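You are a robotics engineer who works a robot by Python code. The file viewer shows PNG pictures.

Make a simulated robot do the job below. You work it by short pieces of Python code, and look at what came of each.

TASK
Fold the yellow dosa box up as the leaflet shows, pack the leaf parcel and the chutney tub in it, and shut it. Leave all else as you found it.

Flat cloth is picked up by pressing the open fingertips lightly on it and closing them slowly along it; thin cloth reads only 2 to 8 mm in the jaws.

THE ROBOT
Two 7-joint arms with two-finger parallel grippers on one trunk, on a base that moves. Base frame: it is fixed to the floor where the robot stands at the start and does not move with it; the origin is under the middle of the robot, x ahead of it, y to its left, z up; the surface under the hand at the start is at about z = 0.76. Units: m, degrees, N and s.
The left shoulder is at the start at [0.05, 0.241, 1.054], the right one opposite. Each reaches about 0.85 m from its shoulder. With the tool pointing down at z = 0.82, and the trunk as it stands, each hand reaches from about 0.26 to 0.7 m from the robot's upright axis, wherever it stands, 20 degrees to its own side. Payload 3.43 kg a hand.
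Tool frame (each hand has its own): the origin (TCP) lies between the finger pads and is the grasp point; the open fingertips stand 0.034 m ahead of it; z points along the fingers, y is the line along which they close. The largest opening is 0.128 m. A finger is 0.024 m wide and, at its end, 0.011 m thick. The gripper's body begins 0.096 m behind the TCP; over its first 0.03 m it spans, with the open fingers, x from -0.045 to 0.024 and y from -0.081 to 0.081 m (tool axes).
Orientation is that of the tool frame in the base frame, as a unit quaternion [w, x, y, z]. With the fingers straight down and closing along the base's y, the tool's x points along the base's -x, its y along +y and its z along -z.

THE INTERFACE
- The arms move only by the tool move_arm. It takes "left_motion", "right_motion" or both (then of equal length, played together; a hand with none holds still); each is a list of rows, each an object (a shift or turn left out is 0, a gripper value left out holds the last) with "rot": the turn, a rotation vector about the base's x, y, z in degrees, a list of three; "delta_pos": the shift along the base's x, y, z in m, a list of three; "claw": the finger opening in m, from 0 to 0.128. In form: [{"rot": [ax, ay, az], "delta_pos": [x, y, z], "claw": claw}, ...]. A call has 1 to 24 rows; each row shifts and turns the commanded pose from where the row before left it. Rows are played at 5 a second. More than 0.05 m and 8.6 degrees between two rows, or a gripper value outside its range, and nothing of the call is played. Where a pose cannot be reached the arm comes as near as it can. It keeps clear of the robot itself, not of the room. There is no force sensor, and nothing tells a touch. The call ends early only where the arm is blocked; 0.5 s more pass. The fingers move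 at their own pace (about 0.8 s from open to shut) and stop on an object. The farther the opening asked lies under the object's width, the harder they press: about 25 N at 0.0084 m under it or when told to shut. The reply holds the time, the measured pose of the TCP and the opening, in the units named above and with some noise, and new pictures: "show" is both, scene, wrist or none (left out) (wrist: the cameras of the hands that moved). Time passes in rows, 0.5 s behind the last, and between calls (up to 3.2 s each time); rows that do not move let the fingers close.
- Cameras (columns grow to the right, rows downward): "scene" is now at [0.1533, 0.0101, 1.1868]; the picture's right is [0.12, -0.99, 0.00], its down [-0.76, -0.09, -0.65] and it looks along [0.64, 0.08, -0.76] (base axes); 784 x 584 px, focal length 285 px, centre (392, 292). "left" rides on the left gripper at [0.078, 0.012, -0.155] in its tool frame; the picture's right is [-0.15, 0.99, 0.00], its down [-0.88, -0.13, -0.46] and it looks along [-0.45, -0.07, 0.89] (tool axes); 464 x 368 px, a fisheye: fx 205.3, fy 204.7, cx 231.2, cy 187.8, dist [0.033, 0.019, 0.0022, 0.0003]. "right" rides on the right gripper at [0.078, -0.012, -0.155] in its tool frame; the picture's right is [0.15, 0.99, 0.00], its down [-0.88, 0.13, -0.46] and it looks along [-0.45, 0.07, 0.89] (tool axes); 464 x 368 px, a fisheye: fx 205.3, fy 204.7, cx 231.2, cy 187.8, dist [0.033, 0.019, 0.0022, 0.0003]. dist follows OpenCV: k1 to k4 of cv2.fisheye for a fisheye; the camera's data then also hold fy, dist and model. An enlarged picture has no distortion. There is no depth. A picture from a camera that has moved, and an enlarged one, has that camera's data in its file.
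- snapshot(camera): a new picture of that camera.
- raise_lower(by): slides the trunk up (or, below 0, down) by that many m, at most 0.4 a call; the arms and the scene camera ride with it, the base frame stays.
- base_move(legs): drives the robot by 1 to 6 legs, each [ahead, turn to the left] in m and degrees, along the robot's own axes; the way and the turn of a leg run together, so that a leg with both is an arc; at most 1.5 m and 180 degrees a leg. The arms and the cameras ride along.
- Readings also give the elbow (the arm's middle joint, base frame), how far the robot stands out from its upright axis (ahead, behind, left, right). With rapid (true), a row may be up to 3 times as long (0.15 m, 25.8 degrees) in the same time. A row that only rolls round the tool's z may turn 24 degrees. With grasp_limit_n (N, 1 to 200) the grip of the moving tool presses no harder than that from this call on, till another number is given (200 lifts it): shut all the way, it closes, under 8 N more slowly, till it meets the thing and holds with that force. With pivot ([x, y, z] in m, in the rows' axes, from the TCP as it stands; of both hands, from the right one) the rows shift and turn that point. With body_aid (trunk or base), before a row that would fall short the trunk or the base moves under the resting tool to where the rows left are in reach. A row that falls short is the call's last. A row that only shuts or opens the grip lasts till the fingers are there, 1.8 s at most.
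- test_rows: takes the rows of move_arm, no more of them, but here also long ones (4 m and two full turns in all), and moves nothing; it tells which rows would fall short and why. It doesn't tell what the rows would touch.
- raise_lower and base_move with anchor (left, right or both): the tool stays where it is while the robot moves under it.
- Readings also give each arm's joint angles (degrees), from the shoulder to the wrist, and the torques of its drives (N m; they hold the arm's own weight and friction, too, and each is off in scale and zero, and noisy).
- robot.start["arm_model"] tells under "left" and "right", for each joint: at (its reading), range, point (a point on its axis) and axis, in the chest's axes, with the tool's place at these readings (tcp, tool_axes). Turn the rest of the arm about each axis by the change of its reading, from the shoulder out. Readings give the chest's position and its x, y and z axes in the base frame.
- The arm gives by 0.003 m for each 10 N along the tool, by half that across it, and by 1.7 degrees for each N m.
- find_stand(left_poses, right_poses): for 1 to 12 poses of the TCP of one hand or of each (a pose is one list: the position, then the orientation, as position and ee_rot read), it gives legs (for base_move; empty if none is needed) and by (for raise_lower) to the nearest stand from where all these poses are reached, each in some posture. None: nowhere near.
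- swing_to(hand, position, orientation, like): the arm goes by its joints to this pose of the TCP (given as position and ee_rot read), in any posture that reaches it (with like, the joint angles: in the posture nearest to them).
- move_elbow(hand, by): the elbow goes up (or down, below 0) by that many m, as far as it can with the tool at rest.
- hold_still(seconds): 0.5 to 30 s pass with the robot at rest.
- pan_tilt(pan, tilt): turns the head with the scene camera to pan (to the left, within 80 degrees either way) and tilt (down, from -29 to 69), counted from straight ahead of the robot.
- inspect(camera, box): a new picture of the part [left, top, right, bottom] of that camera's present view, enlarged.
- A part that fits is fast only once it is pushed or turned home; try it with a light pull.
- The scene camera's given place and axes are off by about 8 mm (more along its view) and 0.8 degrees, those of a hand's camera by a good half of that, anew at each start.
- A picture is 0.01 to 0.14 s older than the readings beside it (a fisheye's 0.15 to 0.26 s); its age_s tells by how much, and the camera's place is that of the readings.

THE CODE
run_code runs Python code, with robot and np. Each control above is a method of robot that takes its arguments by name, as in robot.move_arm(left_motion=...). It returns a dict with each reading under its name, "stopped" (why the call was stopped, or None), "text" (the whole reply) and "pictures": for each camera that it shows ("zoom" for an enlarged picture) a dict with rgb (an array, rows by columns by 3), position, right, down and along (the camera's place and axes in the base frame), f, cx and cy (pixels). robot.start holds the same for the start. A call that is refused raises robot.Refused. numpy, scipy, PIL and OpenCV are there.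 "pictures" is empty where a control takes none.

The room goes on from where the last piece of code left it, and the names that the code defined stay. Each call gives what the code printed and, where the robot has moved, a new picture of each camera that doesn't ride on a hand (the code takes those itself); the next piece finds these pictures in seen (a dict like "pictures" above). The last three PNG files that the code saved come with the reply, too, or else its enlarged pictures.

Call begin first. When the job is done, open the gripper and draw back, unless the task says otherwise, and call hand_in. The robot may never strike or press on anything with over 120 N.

Request:
begin()

```text
The code runs in /workdir/runs/start0.
time_s: 0.0
left_position: [0.2604, 0.5587, 0.9458]
left_ee_rot: [0.0, 0.0, 1.0, 0.0]
left_opening: 0.1282
left_joint angles: [44.1, 119.5, -40.3, 105.3, 112.0, -91.7, -4.5]
left_joint torques: [2.17, 9.4, 6.18, -2.17, 0.04, -0.08, 0.08]
left_elbow: [-0.0363, 0.5166, 1.1671]
right_position: [0.4789, -0.1173, 0.9959]
right_ee_rot: [-0.001, 0.0, 1.0, -0.001]
right_opening: 0.1281
right_joint angles: [98.2, 23.6, -68.7, 83.8, -84.6, 115.2, -117.2]
right_joint torques: [13.97, -0.54, 5.73, -0.21, -0.02, 0.02, -0.05]
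right_elbow: [0.3374, -0.351, 1.1009]
trunk travel left (down, up): [-0.225, 0.176]
robot x, y, heading: [-0.0029, 0.0009, 0.1]
stands out: [0.525, 0.28, 0.64, 0.419]
chest position: [-0.0006, -0.0004, 1.054]
chest axes: [[1.0, 0.0, 0.0], [0.0, 1.0, 0.0], [0.0, 0.0, 1.0]]
head pan, tilt: [6.9, 49.8]
at 0 s; pictures: scene
```

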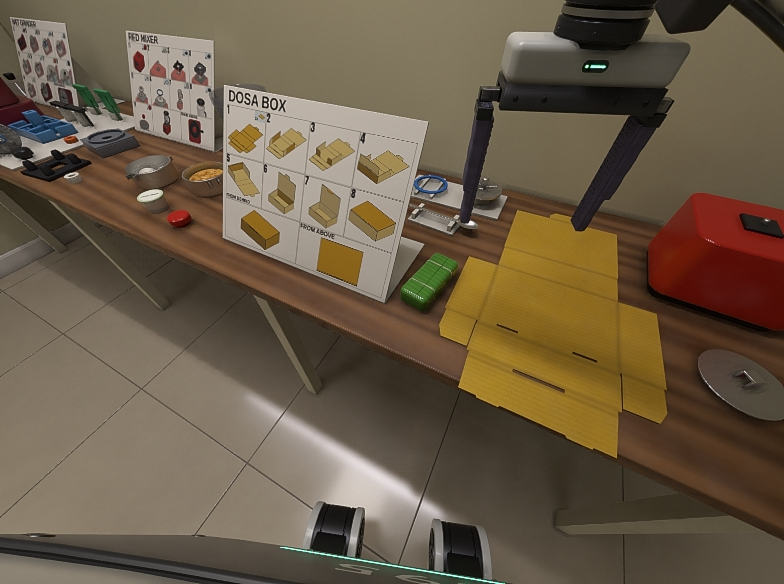

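```python
print(robot.start.keys())
r=robot.inspect(camera='scene',box=[215,75,435,305])
from PIL import Image
Image.fromarray(r['pictures']['zoom']['rgb']).save('leaf.png')
print(r['text'])
print(robot.start['arm_model'])
```

```text
dict_keys(['stopped', 'text', 'time_s', 'left_position', 'left_ee_rot', 'left_opening', 'left_joint angles', 'left_joint torques', 'left_elbow', 'right_position', 'right_ee_rot', 'right_opening', 'right_joint angles', 'right_joint torques', 'right_elbow', 'trunk travel left (down, up)', 'robot x, y, heading', 'stands out', 'chest position', 'chest axes', 'head pan, tilt', 'pictures', 'arm_model'])
2.54 times; it has an f, cx and cy of its own
{'left': {'at': [44.11, 119.48, -40.31, 105.25, 111.97, -91.66, -4.49], 'range': [[-66.0, 170.0], [-23.0, 147.0], [-147.0, 147.0], [2.0, 144.0], [-164.0, 164.0], [-115.0, 115.0], [-172.0, 172.0]], 'point': [[0.05, 0.1768, 0.0], [0.05, 0.2412, 0.0], [0.0181, 0.3221, 0.0329], [-0.0374, 0.5174, 0.1121], [0.0566, 0.5434, 0.1223], [0.2599, 0.5593, 0.1283], [0.2599, 0.5593, 0.0733]], 'axis': [[0.0, -1.0, 0.0], [0.7179, 0.0, 0.6961], [0.3426, -0.8705, -0.3533], [-0.0024, 0.3753, -0.9269], [-0.9965, -0.0781, -0.0291], [0.0782, -0.9969, -0.0001], [0.0, -0.0001, 1.0]], 'slides': [False, False, False, False, False, False, False], 'tcp': [0.2599, 0.5593, -0.1077], 'tool_axes': [[-1.0, 0.0, 0.0], [0.0, 1.0, 0.0001], [0.0, 0.0001, -1.0]]}, 'right': {'at': [98.23, 23.63, -68.67, 83.79, -84.57, 115.16, -117.2], 'range': [[-66.0, 170.0], [-23.0, 147.0], [-147.0, 147.0], [2.0, 144.0], [-164.0, 164.0], [-115.0, 115.0], [-172.0, 172.0]], 'point': [[0.05, -0.1767, 0.0], [0.05, -0.2411, 0.0], [0.1343, -0.2784, 0.0122], [0.3374, -0.3484, 0.0489], [0.3945, -0.2809, 0.0915], [0.4789, -0.1167, 0.1782], [0.4789, -0.1167, 0.1232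]], 'axis': [[0.0, -1.0, 0.0], [0.1432, 0.0, -0.9897], [0.9067, -0.4009, 0.1312], [-0.2777, -0.3333, 0.901], [0.4137, 0.8049, 0.4253], [-0.8894, 0.4571, 0.0], [0.0, 0.0001, -1.0]], 'slides': [False, False, False, False, False, False, False], 'tcp': [0.4789, -0.1167, -0.0578], 'tool_axes': [[-1.0, 0.0001, 0.0], [0.0001, 1.0, 0.0001], [0.0, 0.0001, -1.0]]}}
at 0 s; pictures: leaf.png
```

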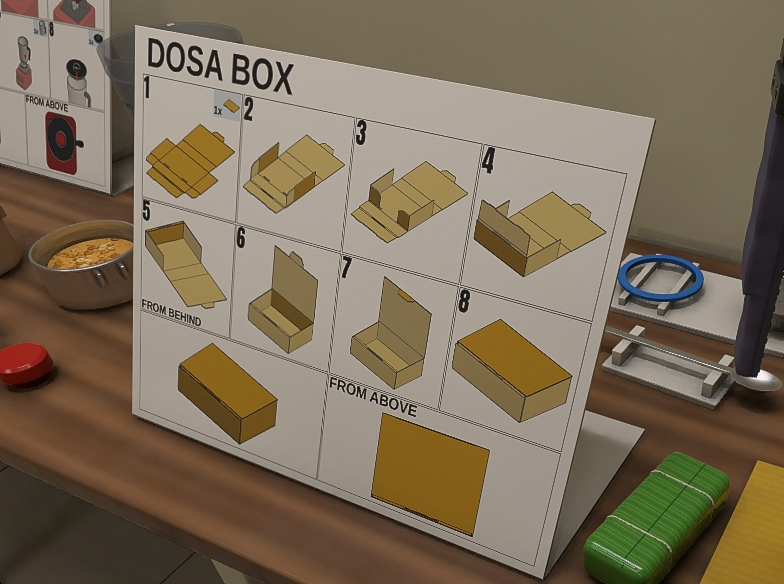

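```python
def zoom(box,name,cam='scene'):
    r=robot.inspect(camera=cam,box=box)
    p=r['pictures']['zoom']
    Image.fromarray(p['rgb']).save(name)
    return p
zoom([220,100,330,185],'a.png');zoom([300,115,420,205],'b.png');zoom([220,150,330,235],'c.png')
```

```text
at 0 s; pictures: a.png, b.png, c.png
```

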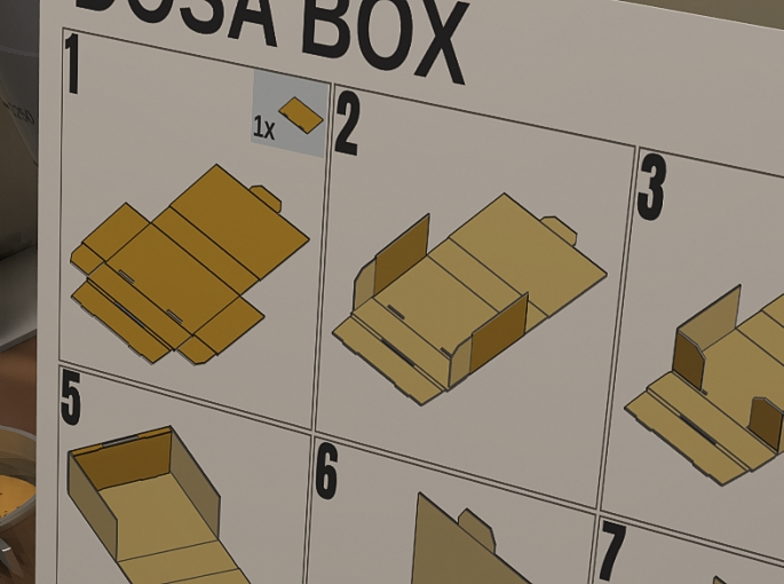

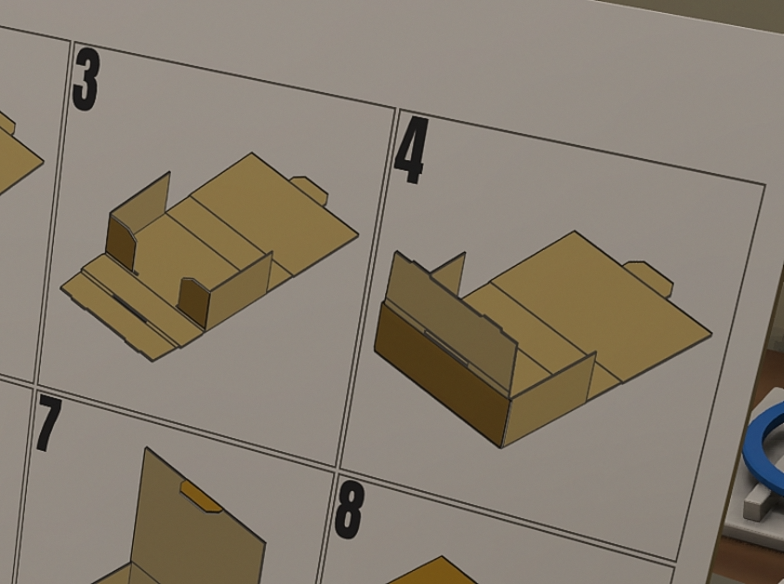

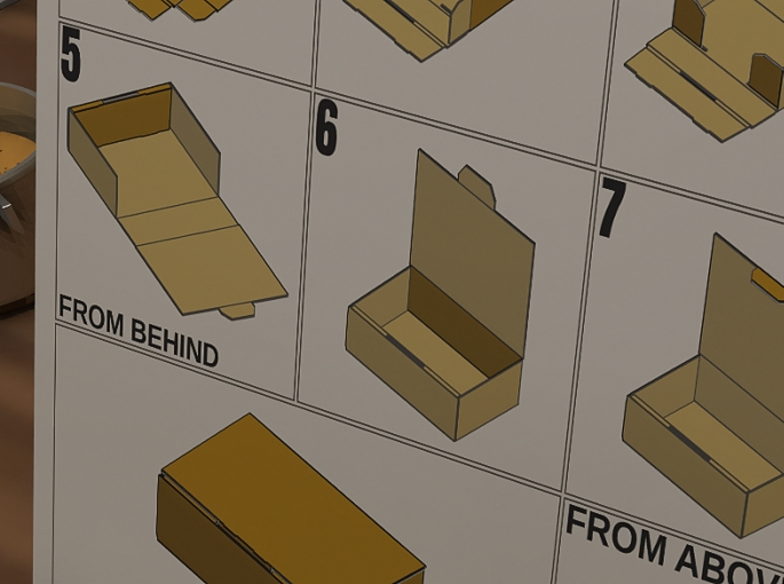

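```python
zoom([295,165,415,255],'a.png');zoom([220,195,400,305],'b.png');z0=zoom([420,195,700,470],'c.png')
```

```text
at 0 s; pictures: a.png, b.png, c.png
```

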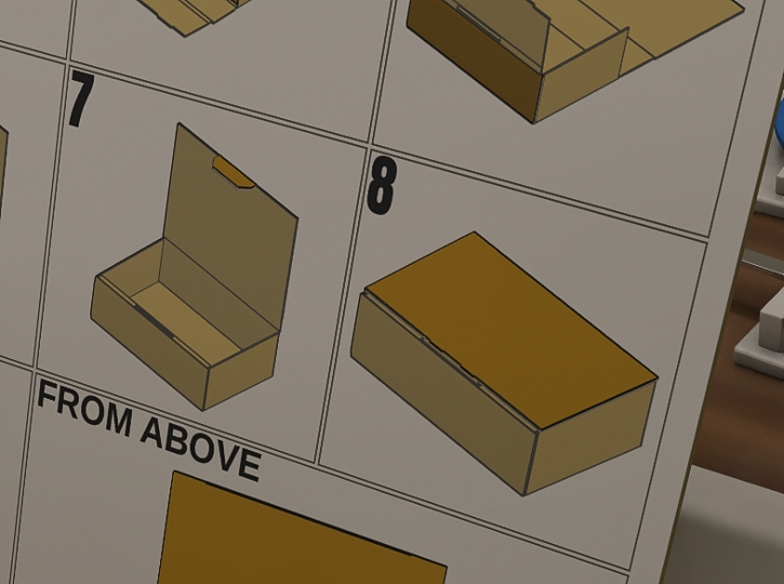

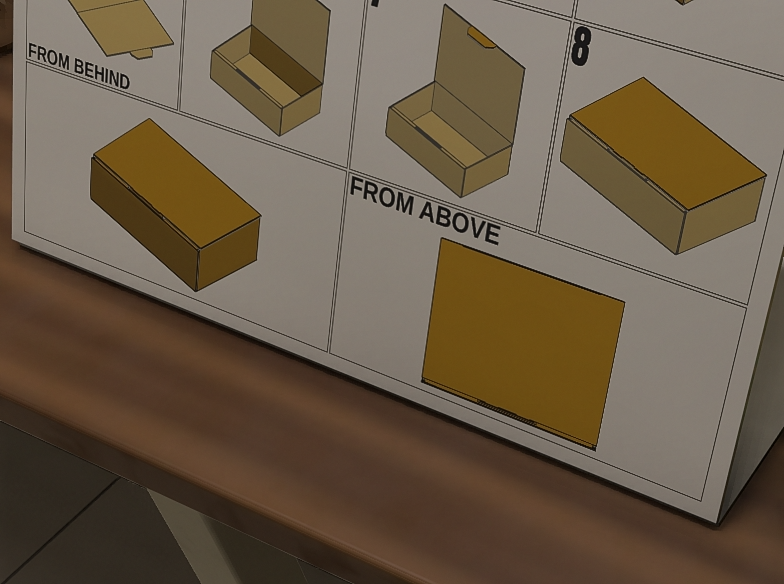

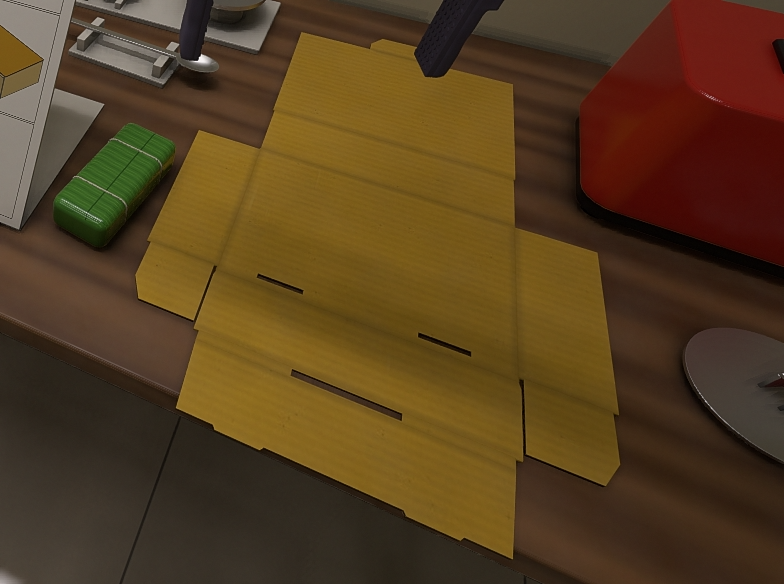

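```python
zoom([110,140,250,245],'a.png')
r=robot.pan_tilt(pan=-35,tilt=45); Image.fromarray(r['pictures']['scene']['rgb']).save('b.png'); pr=r['pictures']['scene']
r=robot.pan_tilt(pan=40,tilt=35); Image.fromarray(r['pictures']['scene']['rgb']).save('c.png'); pl=r['pictures']['scene']
print({k:v for k,v in pr.items() if k!='rgb'})
```

```text
{'position': array([ 0.1427, -0.051 ,  1.1941]), 'right': array([-0.5743, -0.8187,  0.    ]), 'down': array([-0.5788,  0.406 , -0.7072]), 'along': array([ 0.579 , -0.4062, -0.707 ]), 'f': 285.1, 'cx': 392.0, 'cy': 292.0, 'age_s': 0.04}
at 3 s; pictures: scene, a.png, b.png, c.png
```

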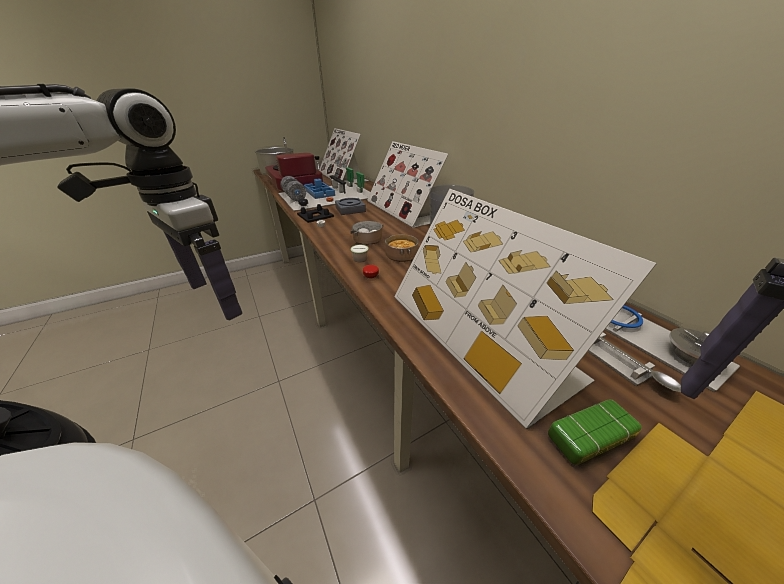

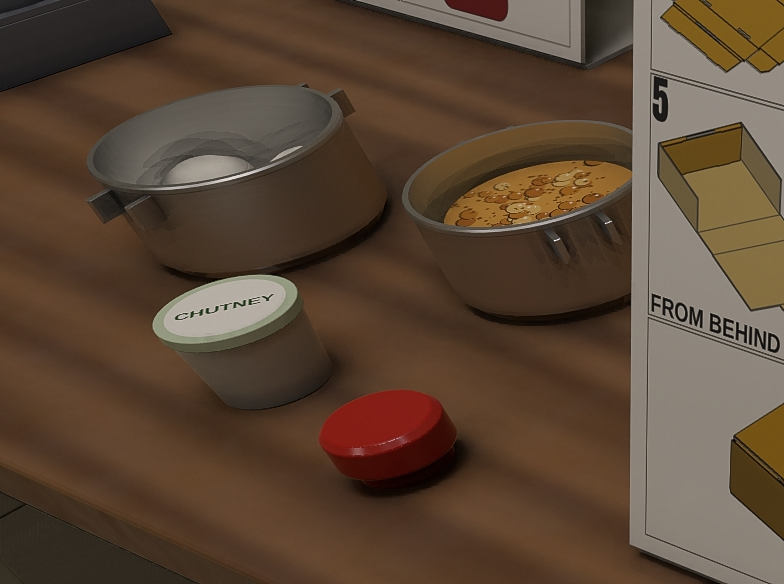

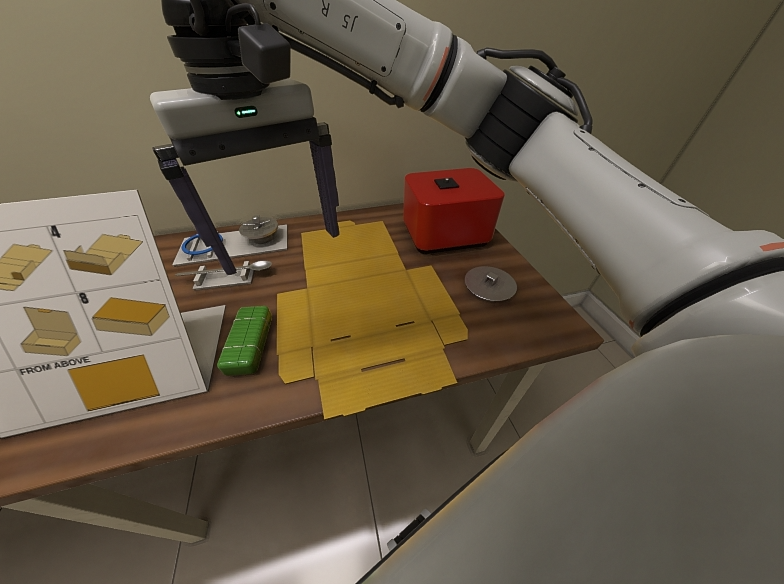

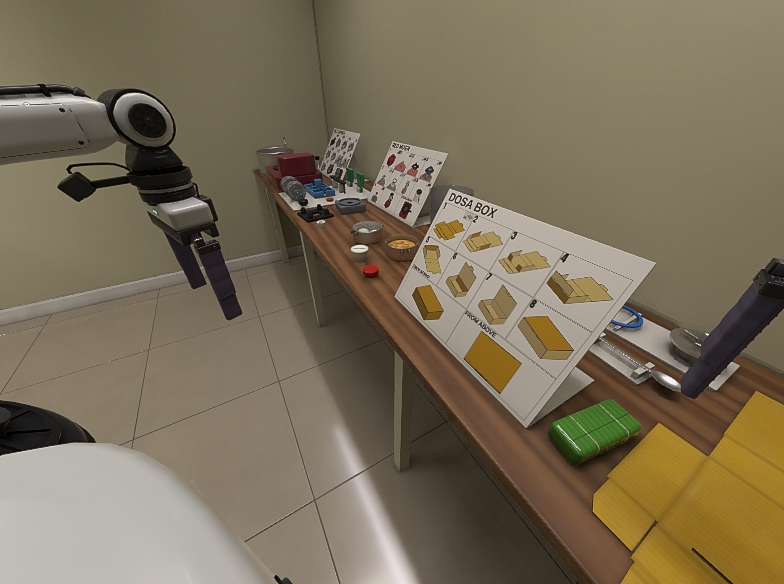

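```python
import cv2
from scipy.spatial.transform import Rotation as Rot
np.set_printoptions(precision=4,suppress=True,linewidth=150)
def ray(p,u,v):
    if p.get('model') and 'fish' in str(p.get('model')):
        K=np.array([[p['f'],0,p['cx']],[0,p['fy'],p['cy']],[0,0,1.]])
        xy=cv2.fisheye.undistortPoints(np.array([[[u,v]]],float),K,np.array(p['dist'],float))[0,0]
    else:
        xy=[(u-p['cx'])/p['f'],(v-p['cy'])/p.get('fy',p['f'])]
    d=np.array(p['right'])*xy[0]+np.array(p['down'])*xy[1]+np.array(p['along'])
    return np.array(p['position']),d/np.linalg.norm(d)
def onz(p,u,v,z=0.76):
    o,d=ray(p,u,v); return o+d*(z-o[2])/d[2]
def proj(p,X):
    X=np.atleast_2d(X)-np.array(p['position'])
    c=np.c_[X@p['right'],X@p['down'],X@p['along']]
    if p.get('model') and 'fish' in str(p.get('model')):
        K=np.array([[p['f'],0,p['cx']],[0,p['fy'],p['cy']],[0,0,1.]])
        return cv2.fisheye.projectPoints(c[None].astype(float),np.zeros(3),np.zeros(3),K,np.array(p['dist'],float))[0][0]
    return np.c_[p['cx']+p['f']*c[:,0]/c[:,2],p['cy']+p.get('fy',p['f'])*c[:,1]/c[:,2]]
def tri(obs):
    A=np.zeros((3,3));b=np.zeros(3)
    for p,u,v in obs:
        o,d=ray(p,u,v);M=np.eye(3)-np.outer(d,d);A+=M;b+=M@o
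    X=np.linalg.solve(A,b)
    res=[np.linalg.norm(np.cross(X-ray(p,u,v)[0],ray(p,u,v)[1])) for p,u,v in obs]
    return X,np.array(res)
pts={'lidL':(301,33),'lidR':(513,85),'backL':(274,112),'backR':(514,181),'baseBL':(260,149),'baseBR':(515,228),'sideLB':(199,130),'sideRB':(597,253),'sideLF':(148,240),'sideRF':(619,414),'baseFL':(215,266),'baseFR':(523,380),'frontL':(194,329),'frontR':(523,461),'innerL':(177,408),'innerR':(513,558),'earL':(194,321),'earR':(525,454)}
for k,v in pts.items(): print(k,onz(z0,*v))
p0=robot.start['pictures']['scene']
for k,v in {'edge1':(0,177),'edge2':(784,543),'edge3':(440,379),'tub':(153,206),'parcel':(430,285)}.items(): print(k,onz(p0,*v))
for k,v in {'tabFR':(601,343),'tabBR':(480,198),'mixer':(422,253),'mixer2':(492,243),'disc':(490,285),'leaf':(207,392),'leafb':(225,306)}.items(): print(k,onz(pr,*v))
```

```text
lidL [ 0.8231 -0.2338  0.76  ]
lidR [ 0.7494 -0.4513  0.76  ]
backL [ 0.6712 -0.1822  0.76  ]
backR [ 0.5973 -0.3968  0.76  ]
baseBL [ 0.6123 -0.1609  0.76  ]
baseBR [ 0.5372 -0.3757  0.76  ]
sideLB [ 0.6332 -0.1017  0.76  ]
sideRB [ 0.5168 -0.4355  0.76  ]
sideLF [ 0.484  -0.0497  0.76  ]
sideRF [ 0.3682 -0.3843  0.76  ]
baseFL [ 0.4631 -0.1063  0.76  ]
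baseFR [ 0.3869 -0.3262  0.76  ]
frontL [ 0.4002 -0.0858  0.76  ]
frontR [ 0.3256 -0.3033  0.76  ]
innerL [ 0.3344 -0.0707  0.76  ]
innerR [ 0.2637 -0.2743  0.76  ]
earL [ 0.4074 -0.0861  0.76  ]
earR [ 0.3307 -0.3065  0.76  ]
edge1 [0.8138 1.2635 0.76  ]
edge2 [ 0.1977 -0.4283  0.76  ]
edge3 [ 0.3439 -0.042   0.76  ]
tub [0.7286 0.7129 0.76  ]
parcel [ 0.5383 -0.0196  0.76  ]
tabFR [ 0.1711 -0.5373  0.76  ]
tabBR [ 0.6856 -0.7773  0.76  ]
mixer [ 0.5679 -0.4407  0.76  ]
mixer2 [ 0.4964 -0.6169  0.76  ]
disc [ 0.3918 -0.4901  0.76  ]
leaf [0.483  0.0706 0.76  ]
leafb [0.6618 0.0036 0.76  ]
at 3 s; pictures: none, as the robot has not moved
```

```python
def snap(cam,name=None):
    r=robot.snapshot(camera=cam); p=r['pictures'][cam]
    if name: Image.fromarray(p['rgb']).save(name)
    return p
p=snap('right','a.png'); print({k:v for k,v in p.items() if k!='rgb'})
r=robot.pan_tilt(pan=-25,tilt=50)
z1=zoom([250,150,530,400],'b.png')
print(r['text'])
```

```text
{'position': array([ 0.4009, -0.1276,  1.1515]), 'right': array([-0.1475,  0.989 ,  0.0003]), 'down': array([0.8792, 0.131 , 0.4581]), 'along': array([ 0.453 ,  0.0678, -0.8889]), 'f': 205.3, 'cx': 231.2, 'cy': 187.8, 'fy': 204.7, 'dist': array([0.033 , 0.019 , 0.0022, 0.0003]), 'model': 'fisheye', 'age_s': 0.178}
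time_s: 5.1
left_position: [0.2604, 0.5587, 0.9458]
left_ee_rot: [0.0, 0.0, 1.0, 0.0]
left_opening: 0.1282
left_joint angles: [44.1, 119.5, -40.3, 105.3, 112.0, -91.7, -4.5]
left_joint torques: [2.06, 8.77, 6.14, -2.05, 0.01, -0.04, 0.1]
left_elbow: [-0.0363, 0.5166, 1.1671]
right_position: [0.4789, -0.1173, 0.9959]
right_ee_rot: [-0.001, 0.0, 1.0, -0.001]
right_opening: 0.1281
right_joint angles: [98.2, 23.6, -68.7, 83.8, -84.6, 115.2, -117.2]
right_joint torques: [13.99, -0.45, 5.74, -0.21, -0.03, 0.04, -0.03]
right_elbow: [0.3374, -0.351, 1.1009]
trunk travel left (down, up): [-0.225, 0.176]
robot x, y, heading: [-0.0029, 0.0009, 0.1]
stands out: [0.525, 0.28, 0.64, 0.419]
chest position: [-0.0006, -0.0004, 1.054]
chest axes: [[1.0, 0.0, 0.0], [0.0, 1.0, 0.0], [0.0, 0.0, 1.0]]
head pan, tilt: [-25.0, 50.0]
at 5 s; pictures: scene, a.png, b.png
```

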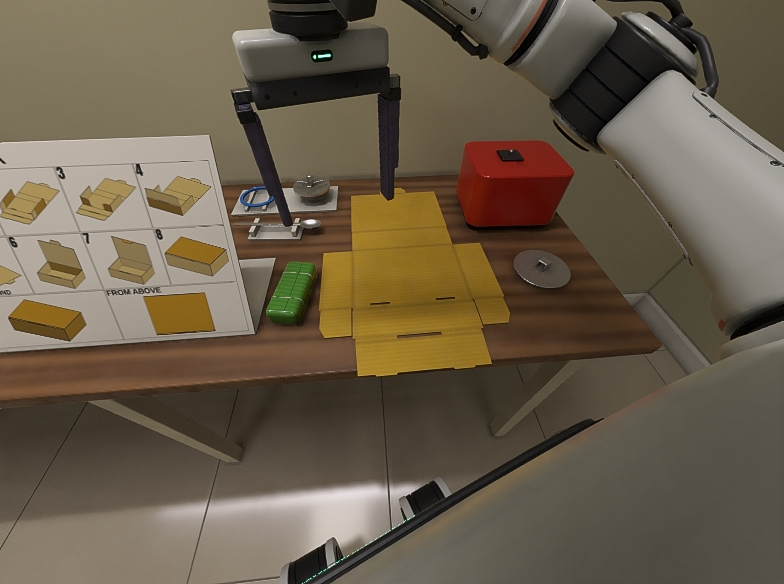

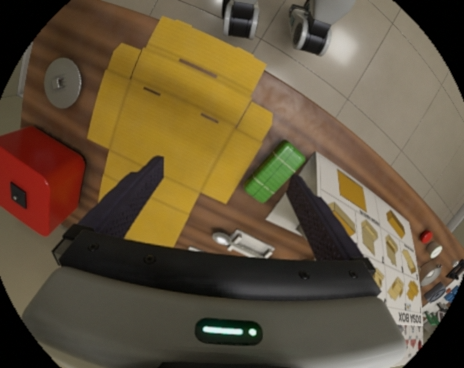

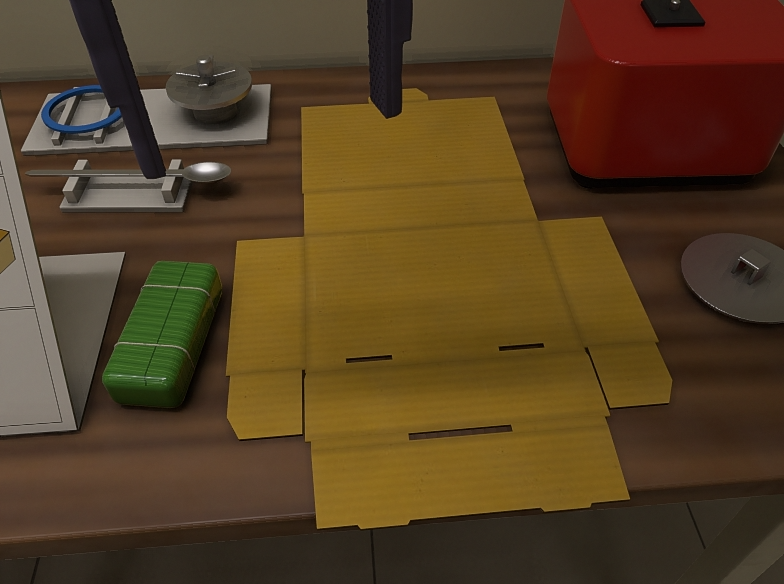

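```python
r=robot.base_move(legs=[[-0.18,0],[0,-19.3],[0.16,0]])
print(r['text'])
r=robot.pan_tilt(pan=0,tilt=50)
print(r['text'])
```

```text
time_s: 9.0
left_position: [0.4032, 0.3903, 0.9443]
left_ee_rot: [-0.001, 0.168, 0.986, 0.0]
left_opening: 0.1282
left_joint angles: [44.1, 119.4, -40.3, 105.3, 111.9, -91.6, -4.4]
left_joint torques: [2.28, 9.31, 6.18, -1.97, 0.04, -0.01, 0.1]
left_elbow: [0.1076, 0.4458, 1.1672]
right_position: [0.3861, -0.3219, 0.9955]
right_ee_rot: [0.0, 0.168, 0.986, 0.0]
right_opening: 0.1281
right_joint angles: [98.2, 23.6, -68.7, 83.8, -84.6, 115.1, -117.2]
right_joint torques: [13.99, 0.0, 5.67, -0.27, -0.04, -0.01, -0.04]
right_elbow: [0.1738, -0.4923, 1.1001]
trunk travel left (down, up): [-0.225, 0.176]
robot x, y, heading: [-0.029, -0.0552, -19.3]
stands out: [0.525, 0.28, 0.64, 0.419]
chest position: [-0.0273, -0.054, 1.0543]
chest axes: [[0.9435, -0.3313, -0.0002], [0.3313, 0.9435, 0.0], [0.0002, -0.0001, 1.0]]
head pan, tilt: [-25.0, 50.1]
time_s: 10.3
left_position: [0.4036, 0.3902, 0.9445]
left_ee_rot: [-0.001, 0.167, 0.986, 0.0]
left_opening: 0.1282
left_joint angles: [44.1, 119.4, -40.3, 105.3, 111.9, -91.6, -4.4]
left_joint torques: [1.79, 9.07, 6.09, -1.96, 0.02, 0.0, 0.05]
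left_elbow: [0.1096, 0.4486, 1.1626]
right_position: [0.3865, -0.3222, 0.9956]
right_ee_rot: [0.0, 0.168, 0.986, 0.0]
right_opening: 0.1281
right_joint angles: [98.2, 23.6, -68.7, 83.8, -84.6, 115.1, -117.2]
right_joint torques: [14.02, -0.5, 5.73, -0.15, -0.03, 0.01, -0.03]
right_elbow: [0.1744, -0.494, 1.1037]
trunk travel left (down, up): [-0.225, 0.176]
robot x, y, heading: [-0.0278, -0.0505, -19.3]
stands out: [0.525, 0.28, 0.64, 0.419]
chest position: [-0.0268, -0.0541, 1.0543]
chest axes: [[0.9435, -0.3313, 0.0], [0.3313, 0.9435, 0.0], [0.0, 0.0, 1.0]]
head pan, tilt: [-0.1, 50.1]
at 10 s; pictures: scene
```

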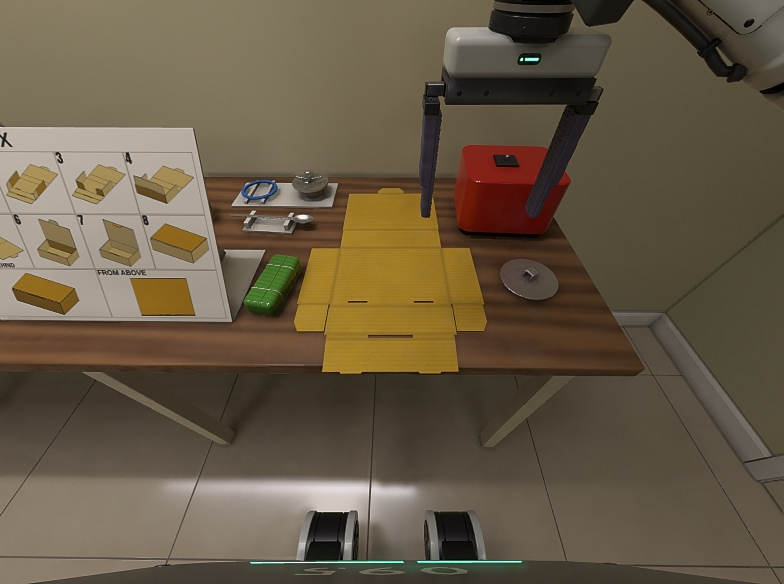

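```python
TH=np.radians(-19.3); RW=Rot.from_euler('z',TH).as_matrix(); OW=np.array([-0.0273,-0.054,0.])
def w2b(x): return np.asarray(x,float)@RW.T+OW
def b2w(x): return (np.asarray(x,float)-OW)@RW
def q2R(q): return Rot.from_quat([q[1],q[2],q[3],q[0]]).as_matrix()
def R2q(R):
    q=Rot.from_matrix(R).as_quat(); return [q[3],q[0],q[1],q[2]]
def rot(ax,deg):
    if isinstance(ax,str): ax=np.eye(3)['xyz'.index(ax)]
    ax=np.asarray(ax,float); return Rot.from_rotvec(ax/np.linalg.norm(ax)*np.radians(deg)).as_matrix()
DOWN=np.diag([-1.,1,-1])
def wcam(p):
    q=dict(p); q['position']=b2w(p['position'])
    for k in ('right','down','along'): q[k]=np.array(p[k])@RW
    return q
last={'r':r}
def upd(r): last['r']=r; return r
def pose(h,r=None):
    r=r or last['r']; return b2w(r[h+'_position']), RW.T@q2R(r[h+'_ee_rot'])
CMD={}
def sync(h=None):
    for k in ([h] if h else ['left','right']): CMD[k]=pose(k)
sync()
def zoom(box,name=None,cam='scene'):
    r=robot.inspect(camera=cam,box=[int(b) for b in box]); p=wcam(r['pictures']['zoom'])
    if name: Image.fromarray(p['rgb']).save(name)
    return p
def snap(cam,name=None):
    r=robot.snapshot(camera=cam); p=wcam(r['pictures'][cam])
    if name: Image.fromarray(p['rgb']).save(name)
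    return p
def status():
    r=last['r']
    for h in ('left','right'):
        P,R=pose(h); print(h,'P',P,'err',(P-CMD[h][0])*1000,'z',R[:,2].round(2),'y',R[:,1].round(2),'open',r[h+'_opening'],'J',r[h+'_joint angles'],'elb',b2w(r[h+'_elbow']).round(2))
    print('stopped',r.get('stopped'),'t',r['time_s'],'chest',b2w(r['chest position']))
def plan(L=None,Rr=None,step=0.04,ang=8.0):
    # L,Rr: lists of (pos,R,claw) in work frame, None = keep
    seq={'left':L,'right':Rr}; hs=[h for h in seq if seq[h] is not None]
    n=max(len(seq[h]) for h in hs); rows={h:[] for h in hs}; cur={h:CMD[h] for h in hs}; ends={h:[] for h in hs}
    for i in range(n):
        tg={};k=1
        for h in hs:
            w=seq[h][i] if i<len(seq[h]) and seq[h][i] is not None else (None,None)
            P=cur[h][0] if w[0] is None else np.array(w[0],float); R=cur[h][1] if len(w)<2 or w[1] is None else w[1]
            c=w[2] if len(w)>2 else None
            rv=Rot.from_matrix(R@cur[h][1].T).as_rotvec()
            k=max(k,int(np.ceil(np.linalg.norm(P-cur[h][0])/step-1e-6)),int(np.ceil(np.degrees(np.linalg.norm(rv))/ang-1e-6)))
            tg[h]=(P,R,c,rv)
        for h in hs:
            P,R,c,rv=tg[h]
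            for j in range(k):
                row={'delta_pos':[float(x) for x in RW@(P-cur[h][0])/k],'rot':[float(x) for x in np.degrees(RW@rv)/k]}
                if c is not None: row['claw']=float(c)
                rows[h].append(row)
                ends[h].append((cur[h][0]+(P-cur[h][0])*(j+1)/k,Rot.from_rotvec(rv*(j+1)/k).as_matrix()@cur[h][1]))
            cur[h]=(P,R)
    return rows,ends
def test(L=None,R=None):
    rows,ends=plan(L,R,step=0.5,ang=60)
    r=robot.test_rows(**{h+'_motion':rows[h] for h in rows}); print(r['text'])
def mv(L=None,R=None,step=0.04,ang=8.0,quiet=False,**kw):
    rows,ends=plan(L,R,step,ang); hs=list(rows); n=len(rows[hs[0]])
    for i in range(0,n,24):
        r=upd(robot.move_arm(**{h+'_motion':rows[h][i:i+24] for h in hs},**kw))
        for h in hs: CMD[h]=ends[h][min(n,i+24)-1]
        if r['stopped']:
            print('STOPPED',r['stopped']); print(r['text'][:600])
            for h in hs: sync(h)
            status(); return False
    if not quiet: status()
    return True
def swing(h,P,R,like=None):
    kw={} if like is None else {'like':like}
    r=upd(robot.swing_to(hand=h,position=[float(x) for x in w2b(P)],orientation=[float(x) for x in R2q(RW@R)],**kw)); sync(h); status(); return r
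status()
z2=zoom([280,175,510,385],'a.png')
```

```text
left P [0.2599 0.5617 0.9445] err [0. 0. 0.] z [-0. -0. -1.] y [-0.  1. -0.] open 0.1282 J [44.1, 119.4, -40.3, 105.3, 111.9, -91.6, -4.4] elb [-0.04  0.52  1.16]
right P [ 0.4792 -0.1164  0.9956] err [0. 0. 0.] z [ 0.  0. -1.] y [0. 1. 0.] open 0.1281 J [98.2, 23.6, -68.7, 83.8, -84.6, 115.1, -117.2] elb [ 0.34 -0.35  1.1 ]
stopped None t 10.3 chest [0.0005 0.0001 1.0543]
at 10 s; pictures: a.png
```

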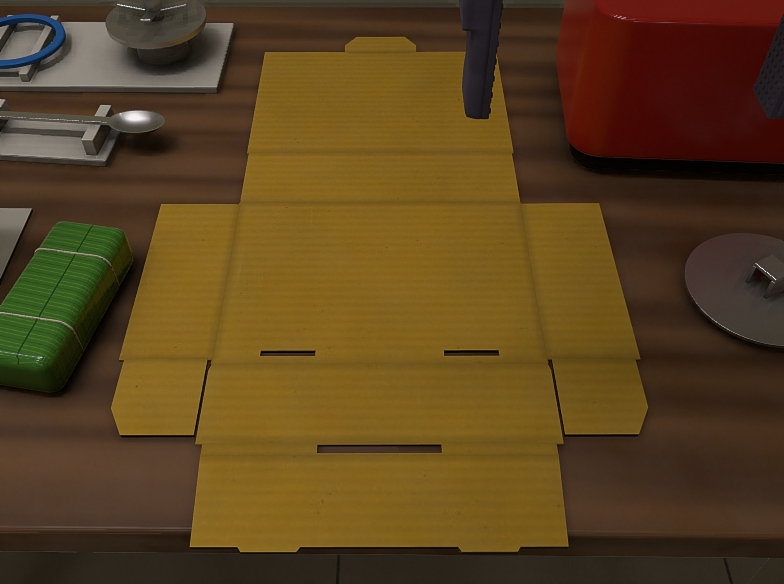

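```python
za=zoom([288,270,388,345],'a.png');zb=zoom([410,270,510,345],'b.png');zc=zoom([315,325,415,400],'c.png')
pts={'tongueL':(356,37),'tongueR':(405,37),'lidL':(264,53),'backL':(247,154),'backR':(513,154),'baseBL':(240,204),'baseBR':(521,203),'sideLB':(161,205),'sideRB':(599,203),'sideLF':(119,360),'sideRF':(640,359),'baseFL':(211,361),'baseFR':(548,360),'frontL':(196,444),'frontR':(564,443),'innerL':(190,547),'innerR':(568,547),'earL':(194,434),'earL2':(120,434),'earR':(566,434),'earR2':(639,434),'slotL0':(260,351),'slotL1':(315,356),'slotR0':(444,351),'slotR1':(499,356),'top0':(317,445),'top1':(441,453),'tabL':(241,552),'tabL2':(297,552),'tabR':(462,552),'tabR2':(518,552)}
for k,v in pts.items(): print(k,onz(z2,*v,z=0.762))
```

```text
tongueL [0.8869 0.0262 0.762 ]
tongueR [ 0.8868 -0.023   0.762 ]
lidL [0.8577 0.1158 0.762 ]
backL [0.7    0.1154 0.762 ]
backR [ 0.6994 -0.1114  0.762 ]
baseBL [0.6362 0.1141 0.762 ]
baseBR [ 0.6368 -0.1111  0.762 ]
sideLB [0.6351 0.1772 0.762 ]
sideRB [ 0.6367 -0.1737  0.762 ]
sideLF [0.4791 0.1777 0.762 ]
sideRF [ 0.479  -0.1735  0.762 ]
baseFL [0.4781 0.1156 0.762 ]
baseFR [ 0.4783 -0.1113  0.762 ]
frontL [0.4133 0.1161 0.762 ]
frontR [ 0.4134 -0.1125  0.762 ]
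innerL [0.3457 0.1093 0.762 ]
innerR [ 0.3452 -0.1046  0.762 ]
earL [0.4206 0.1184 0.762 ]
earL2 [0.4207 0.1648 0.762 ]
earR [ 0.42   -0.1147  0.762 ]
earR2 [ 0.4199 -0.1604  0.762 ]
slotL0 [0.4865 0.0835 0.762 ]
slotL1 [0.4821 0.0459 0.762 ]
slotR0 [ 0.4862 -0.0416  0.762 ]
slotR1 [ 0.4818 -0.0786  0.762 ]
top0 [0.4124 0.0409 0.762 ]
top1 [ 0.4065 -0.0357  0.762 ]
tabL [0.3427 0.0801 0.762 ]
tabL2 [0.3426 0.0486 0.762 ]
tabR [ 0.3424 -0.0444  0.762 ]
tabR2 [ 0.3423 -0.0759  0.762 ]
at 10 s; pictures: a.png, b.png, c.png
```

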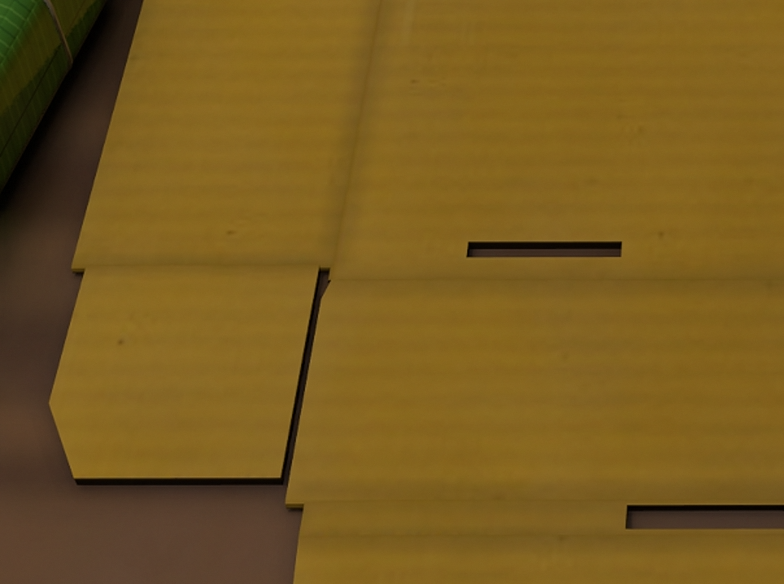

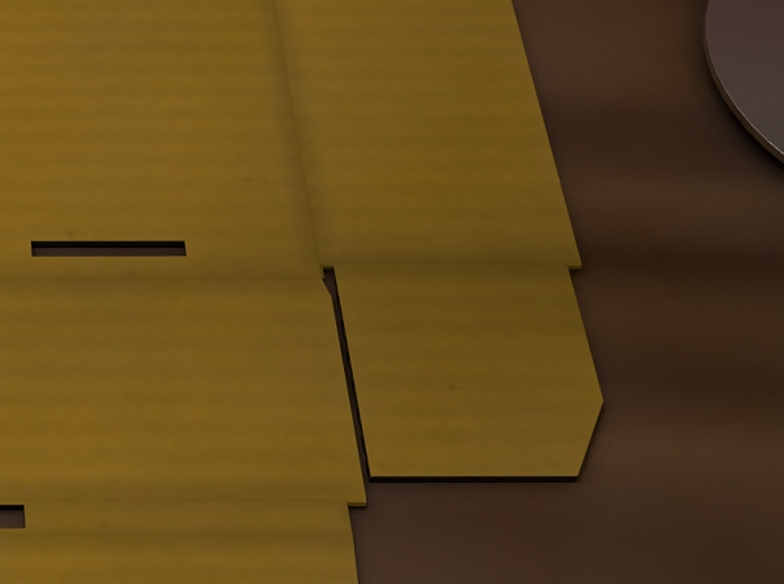

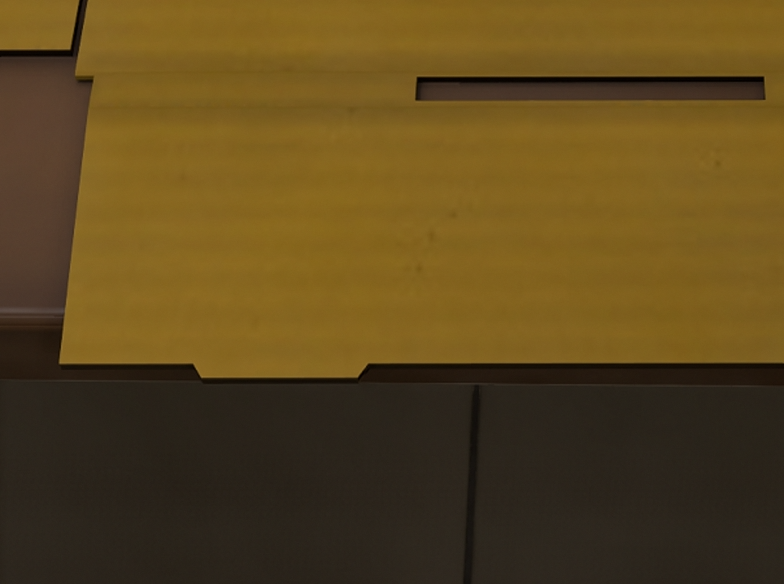

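```python
mv(R=[([0.42,-0.02,0.97],DOWN,0.03)])
r=upd(robot.pan_tilt(pan=0,tilt=40))
s=snap('scene')
P,R=pose('right'); uv=proj(s,P)[0]; print(uv)
zoom([uv[0]-75,uv[1]-80,uv[0]+75,uv[1]+45],'a.png')
mv(R=[(None,rot('z',90)@DOWN,0.0)])
zoom([uv[0]-75,uv[1]-80,uv[0]+75,uv[1]+45],'b.png')
```

```text
left P [0.2599 0.5615 0.9446] err [ 0.0661 -0.1888  0.1   ] z [-0. -0. -1.] y [ 0.  1. -0.] open 0.1282 J [44.0, 119.4, -40.1, 105.2, 112.0, -91.8, -4.4] elb [-0.04  0.52  1.16]
right P [ 0.4204 -0.02    0.9699] err [ 0.4263  0.0349 -0.1   ] z [ 0.01 -0.01 -1.  ] y [ 0.    1.   -0.01] open 0.0296 J [107.0, 14.8, -83.0, 90.6, -73.5, 101.2, -101.5] elb [ 0.34 -0.3   1.14]
stopped None t 11.3 chest [-0.0004  0.0007  1.0544]
[408.2866 300.7711]
left P [0.2595 0.5588 0.9448] err [-0.3676 -2.8836  0.3   ] z [-0. -0. -1.] y [-0.  1. -0.] open 0.1282 J [44.1, 119.4, -39.9, 105.1, 112.0, -92.0, -4.5] elb [-0.04  0.52  1.17]
right P [ 0.4183 -0.0202  0.971 ] err [-1.7209 -0.1873  1.    ] z [ 0.01  0.   -1.  ] y [-0.96  0.28 -0.01] open 0.0 J [93.4, 11.6, -65.5, 91.4, -86.1, 114.8, -172.3] elb [ 0.36 -0.29  1.08]
stopped None t 15.1 chest [0.0002 0.001  1.0517]
at 15 s; pictures: scene, a.png, b.png
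```

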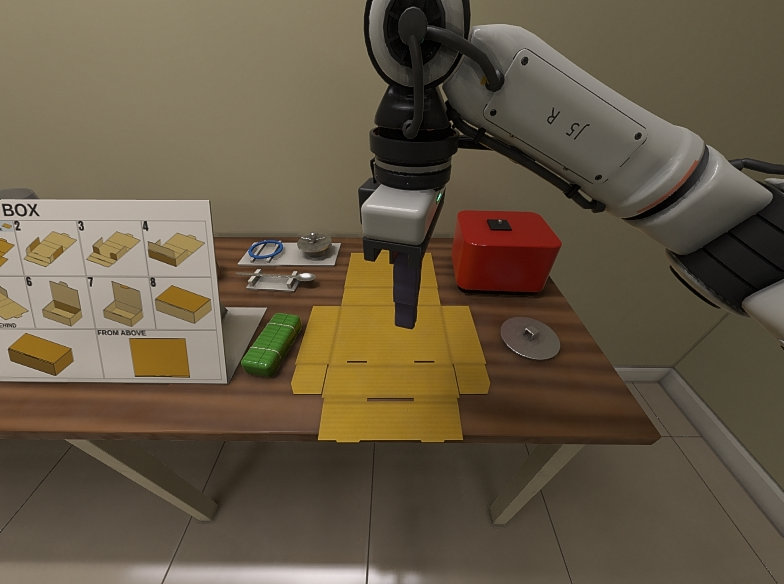

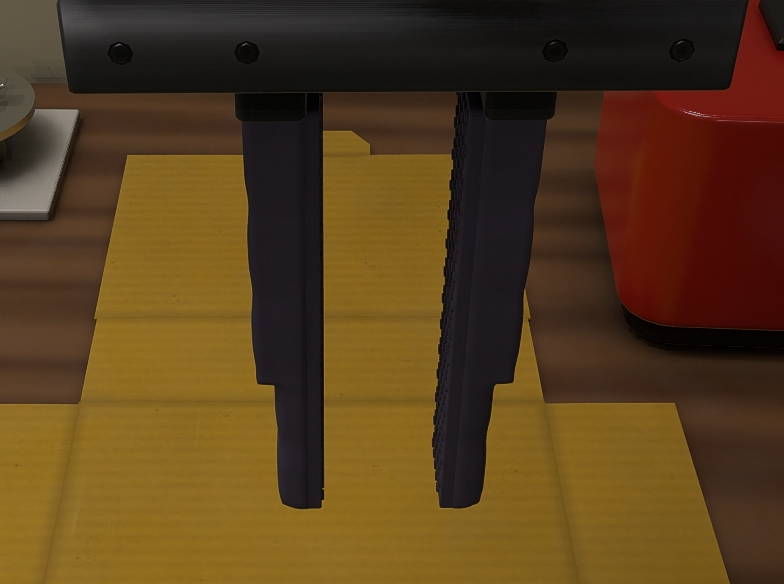

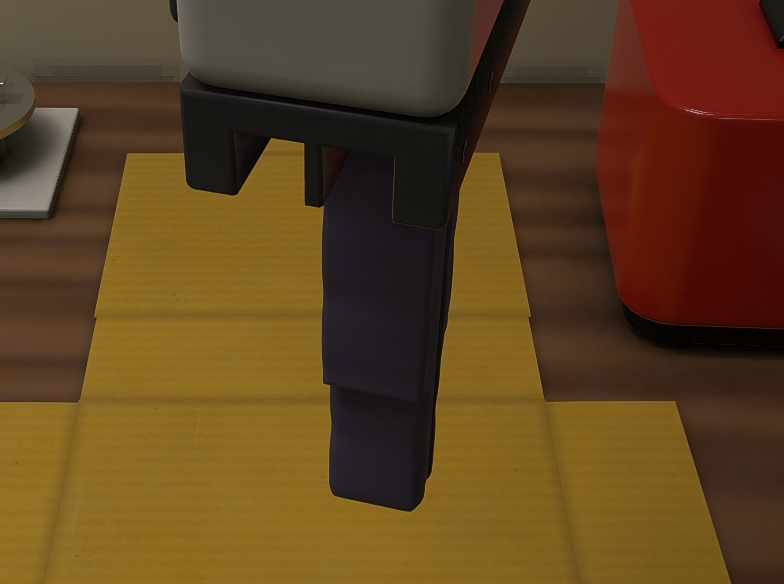

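```python
print(last['r']['text'][:400])
sync()
mv(R=[([0.48,-0.13,0.93],DOWN,0.1)])
s=wcam(seen['scene']); P0=wcam(p0); PL=wcam(pl); PR=wcam(pr)
print('leaf top R',tri([(s,211,200),(P0,429,122),(PL,656,262),(PR,136,190)]))
print('leaf bot R',tri([(s,226,383),(P0,386,302),(PL,526,427),(PR,207,392)]))
print('leaf top L',tri([(P0,223,85),(PL,451,184)]))
print('leaf foot',onz(s,266,308), 'leaf botL',onz(P0,223,240))
print('mixer base',onz(s,465,292),onz(s,540,293),'top',tri([(s,499,223),(P0,760,222),(PR,447,182)]))
print('disc',onz(s,500,338),onz(s,559,342),onz(s,530,360),onz(s,526,318))
print('parcel',onz(s,244,372),onz(s,270,378),onz(s,300,330))
print('spoon',onz(s,314,279,0.775),onz(s,296,291))
print('table edge',onz(s,100,433),onz(s,660,437),'back',onz(s,400,237))
```

```text
time_s: 15.1
left_position: [0.4023, 0.3876, 0.9448]
left_ee_rot: [-0.001, 0.167, 0.986, 0.0]
left_opening: 0.1282
left_joint angles: [44.1, 119.4, -39.9, 105.1, 112.0, -92.0, -4.5]
left_joint torques: [1.91, 8.71, 6.0, -2.1, -0.03, 0.0, 0.05]
left_elbow: [0.109, 0.4459, 1.1653]
right_position: [0.3608, -0.2113, 0.971]
right_ee_rot: [0.003, -0.456, 0.89, -0.002]
right_opening: 0.0
right_joint angl
left P [0.2593 0.5587 0.9447] err [-0.1888 -0.0661 -0.1   ] z [-0. -0. -1.] y [-0.  1. -0.] open 0.1282 J [44.1, 119.4, -40.3, 105.2, 111.9, -91.7, -4.4] elb [-0.04  0.52  1.17]
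right P [ 0.4779 -0.1287  0.929 ] err [-2.1116  1.3171 -1.    ] z [-0.  0. -1.] y [-0.  1.  0.] open 0.1002 J [100.2, 30.1, -84.0, 90.6, -80.7, 100.9, -118.4] elb [ 0.32 -0.38  1.11]
stopped None t 18.0 chest [-0.0003 -0.0004  1.0533]
leaf top R (array([0.5766, 0.2712, 1.032 ]), array([0.0024, 0.0006, 0.0017, 0.003 ]))
leaf bot R (array([0.4195, 0.2667, 0.7944]), array([0.0011, 0.0017, 0.0003, 0.002 ]))
leaf top L (array([0.566 , 0.6612, 1.0409]), array([0.0052, 0.0052]))
leaf foot [0.6304 0.2821 0.76  ] leaf botL [0.4407 0.7001 0.76  ]
mixer base [ 0.6852 -0.1759  0.76  ] [ 0.6811 -0.3541  0.76  ] top (array([ 0.7465, -0.2386,  0.9097]), array([0.0009, 0.0023, 0.0015]))
disc [ 0.5415 -0.2178  0.76  ] [ 0.5309 -0.3317  0.76  ] [ 0.4879 -0.2581  0.76  ] [ 0.5976 -0.2904  0.76  ]
parcel [0.463  0.2654 0.76  ] [0.4506 0.2147 0.76  ] [0.564  0.1895 0.76  ]
spoon [0.7176 0.1897 0.775 ] [0.6899 0.2299 0.76  ]
table edge [0.3562 0.4403 0.76  ] [ 0.3484 -0.4004  0.76  ] back [ 0.9511 -0.0265  0.76  ]
at 18 s; pictures: scene
```

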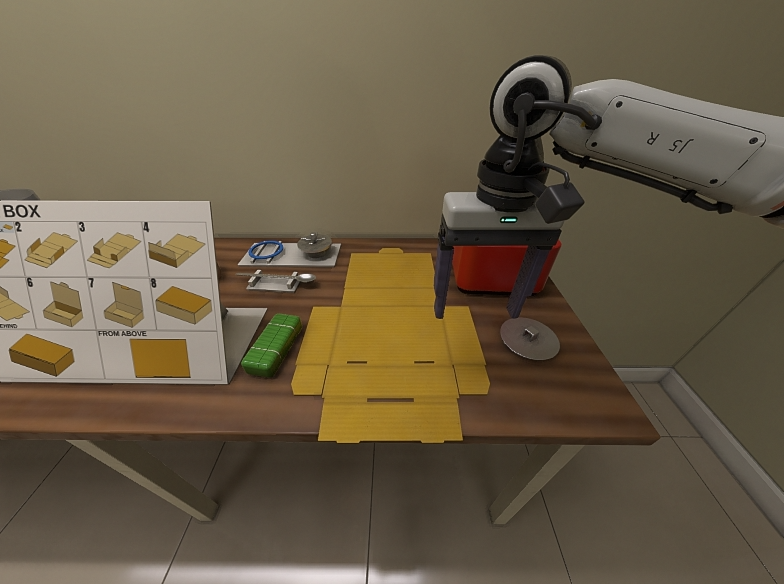

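```python
AM=robot.start['arm_model']
def fk(h,q,r=None):
    r=r or last['r']; m=AM[h]; T=np.eye(4); pts=[];axs=[]
    for i in range(7):
        p=np.array(m['point'][i]);a=np.array(m['axis'][i])
        pts.append(T[:3,:3]@p+T[:3,3]);axs.append(T[:3,:3]@a)
        Rj=rot(a,q[i]-m['at'][i]);Tj=np.eye(4);Tj[:3,:3]=Rj;Tj[:3,3]=p-Rj@p;T=T@Tj
    tcp=T[:3,:3]@np.array(m['tcp'])+T[:3,3]; Rt=T[:3,:3]@np.array(m['tool_axes']).T
    C=RW.T@np.array(r['chest axes']).T; c=b2w(r['chest position'])
    return C@tcp+c, C@Rt, np.array(pts)@C.T+c, np.array(axs)@C.T
def jac(h,r=None):
    r=r or last['r']; P,R,pts,axs=fk(h,r[h+'_joint angles'],r); tip=P+0.034*R[:,2]
    return np.cross(axs,tip-pts).T
def force(h,r0,r=None):
    r=r or last['r']; dt=np.array(r[h+'_joint torques'])-np.array(r0[h+'_joint torques'])
    w=1/np.array([.3,.3,.15,.15,.04,.04,.04])
    return -np.linalg.lstsq(jac(h,r).T*w[:,None],dt*w,rcond=None)[0]
r=upd(robot.hold_still(seconds=1)); status()
print(fk('right',r['right_joint angles'])[:2])
w1=snap('right','a.png')
zz=zoom([100,20,330,200],'b.png','right')
```

```text
left P [0.2593 0.5587 0.9448] err [-0.1888 -0.0661  0.    ] z [-0. -0. -1.] y [-0.  1. -0.] open 0.1282 J [44.1, 119.4, -40.3, 105.2, 111.9, -91.7, -4.4] elb [-0.04  0.52  1.17]
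right P [ 0.478  -0.1286  0.929 ] err [-2.0172  1.3502 -1.    ] z [-0.  0. -1.] y [-0.  1.  0.] open 0.1002 J [100.2, 30.1, -84.0, 90.6, -80.7, 100.9, -118.5] elb [ 0.32 -0.38  1.11]
stopped None t 19.0 chest [-0.0002 -0.0004  1.0533]
(array([ 0.4786, -0.1299,  0.9286]), array([[-1.    , -0.0056, -0.0029],
       [-0.0056,  1.    ,  0.0022],
       [ 0.0029,  0.0022, -1.    ]]))
at 19 s; pictures: scene, a.png, b.png
```

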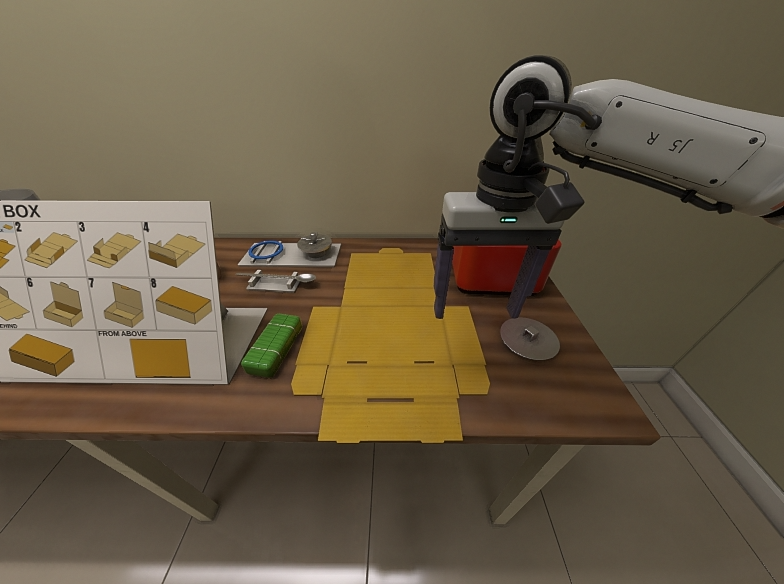

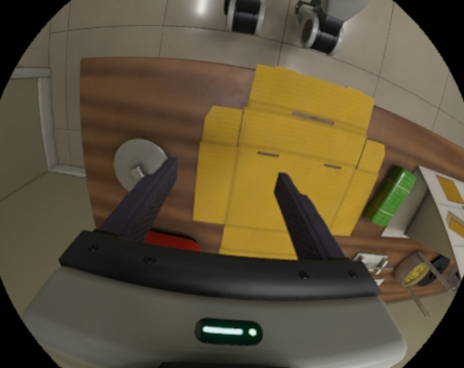

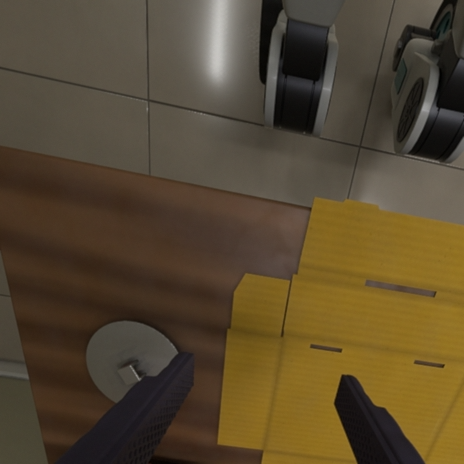

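```python
for nm,a,b in [('innerR',(315,198),(568,547)),('earR',(290,280),(566,434)),('earR2',(246,274),(639,434)),('sideRF',(227,329),(640,359)),('sideRB',(218,444),(599,203)),('slotR',(311,346),(499,354)),('slotL',(444,365),(260,354))]:
    print(nm,tri([(zz,*a),(z2,*b)]))
```

```text
innerR (array([ 0.3523, -0.1064,  0.7483]), array([0.0018, 0.0018]))
earR (array([ 0.428 , -0.1167,  0.7504]), array([0.0013, 0.0013]))
earR2 (array([ 0.4293, -0.1642,  0.7483]), array([0.0017, 0.0017]))
sideRF (array([ 0.4918, -0.1791,  0.7461]), array([0.0011, 0.0011]))
sideRB (array([ 0.6547, -0.1786,  0.7477]), array([0.0017, 0.0017]))
slotR (array([ 0.4954, -0.0797,  0.7489]), array([0.0021, 0.0021]))
slotL (array([0.495 , 0.0865, 0.7492]), array([0.0011, 0.0011]))
at 19 s; pictures: none, as the robot has not moved
```

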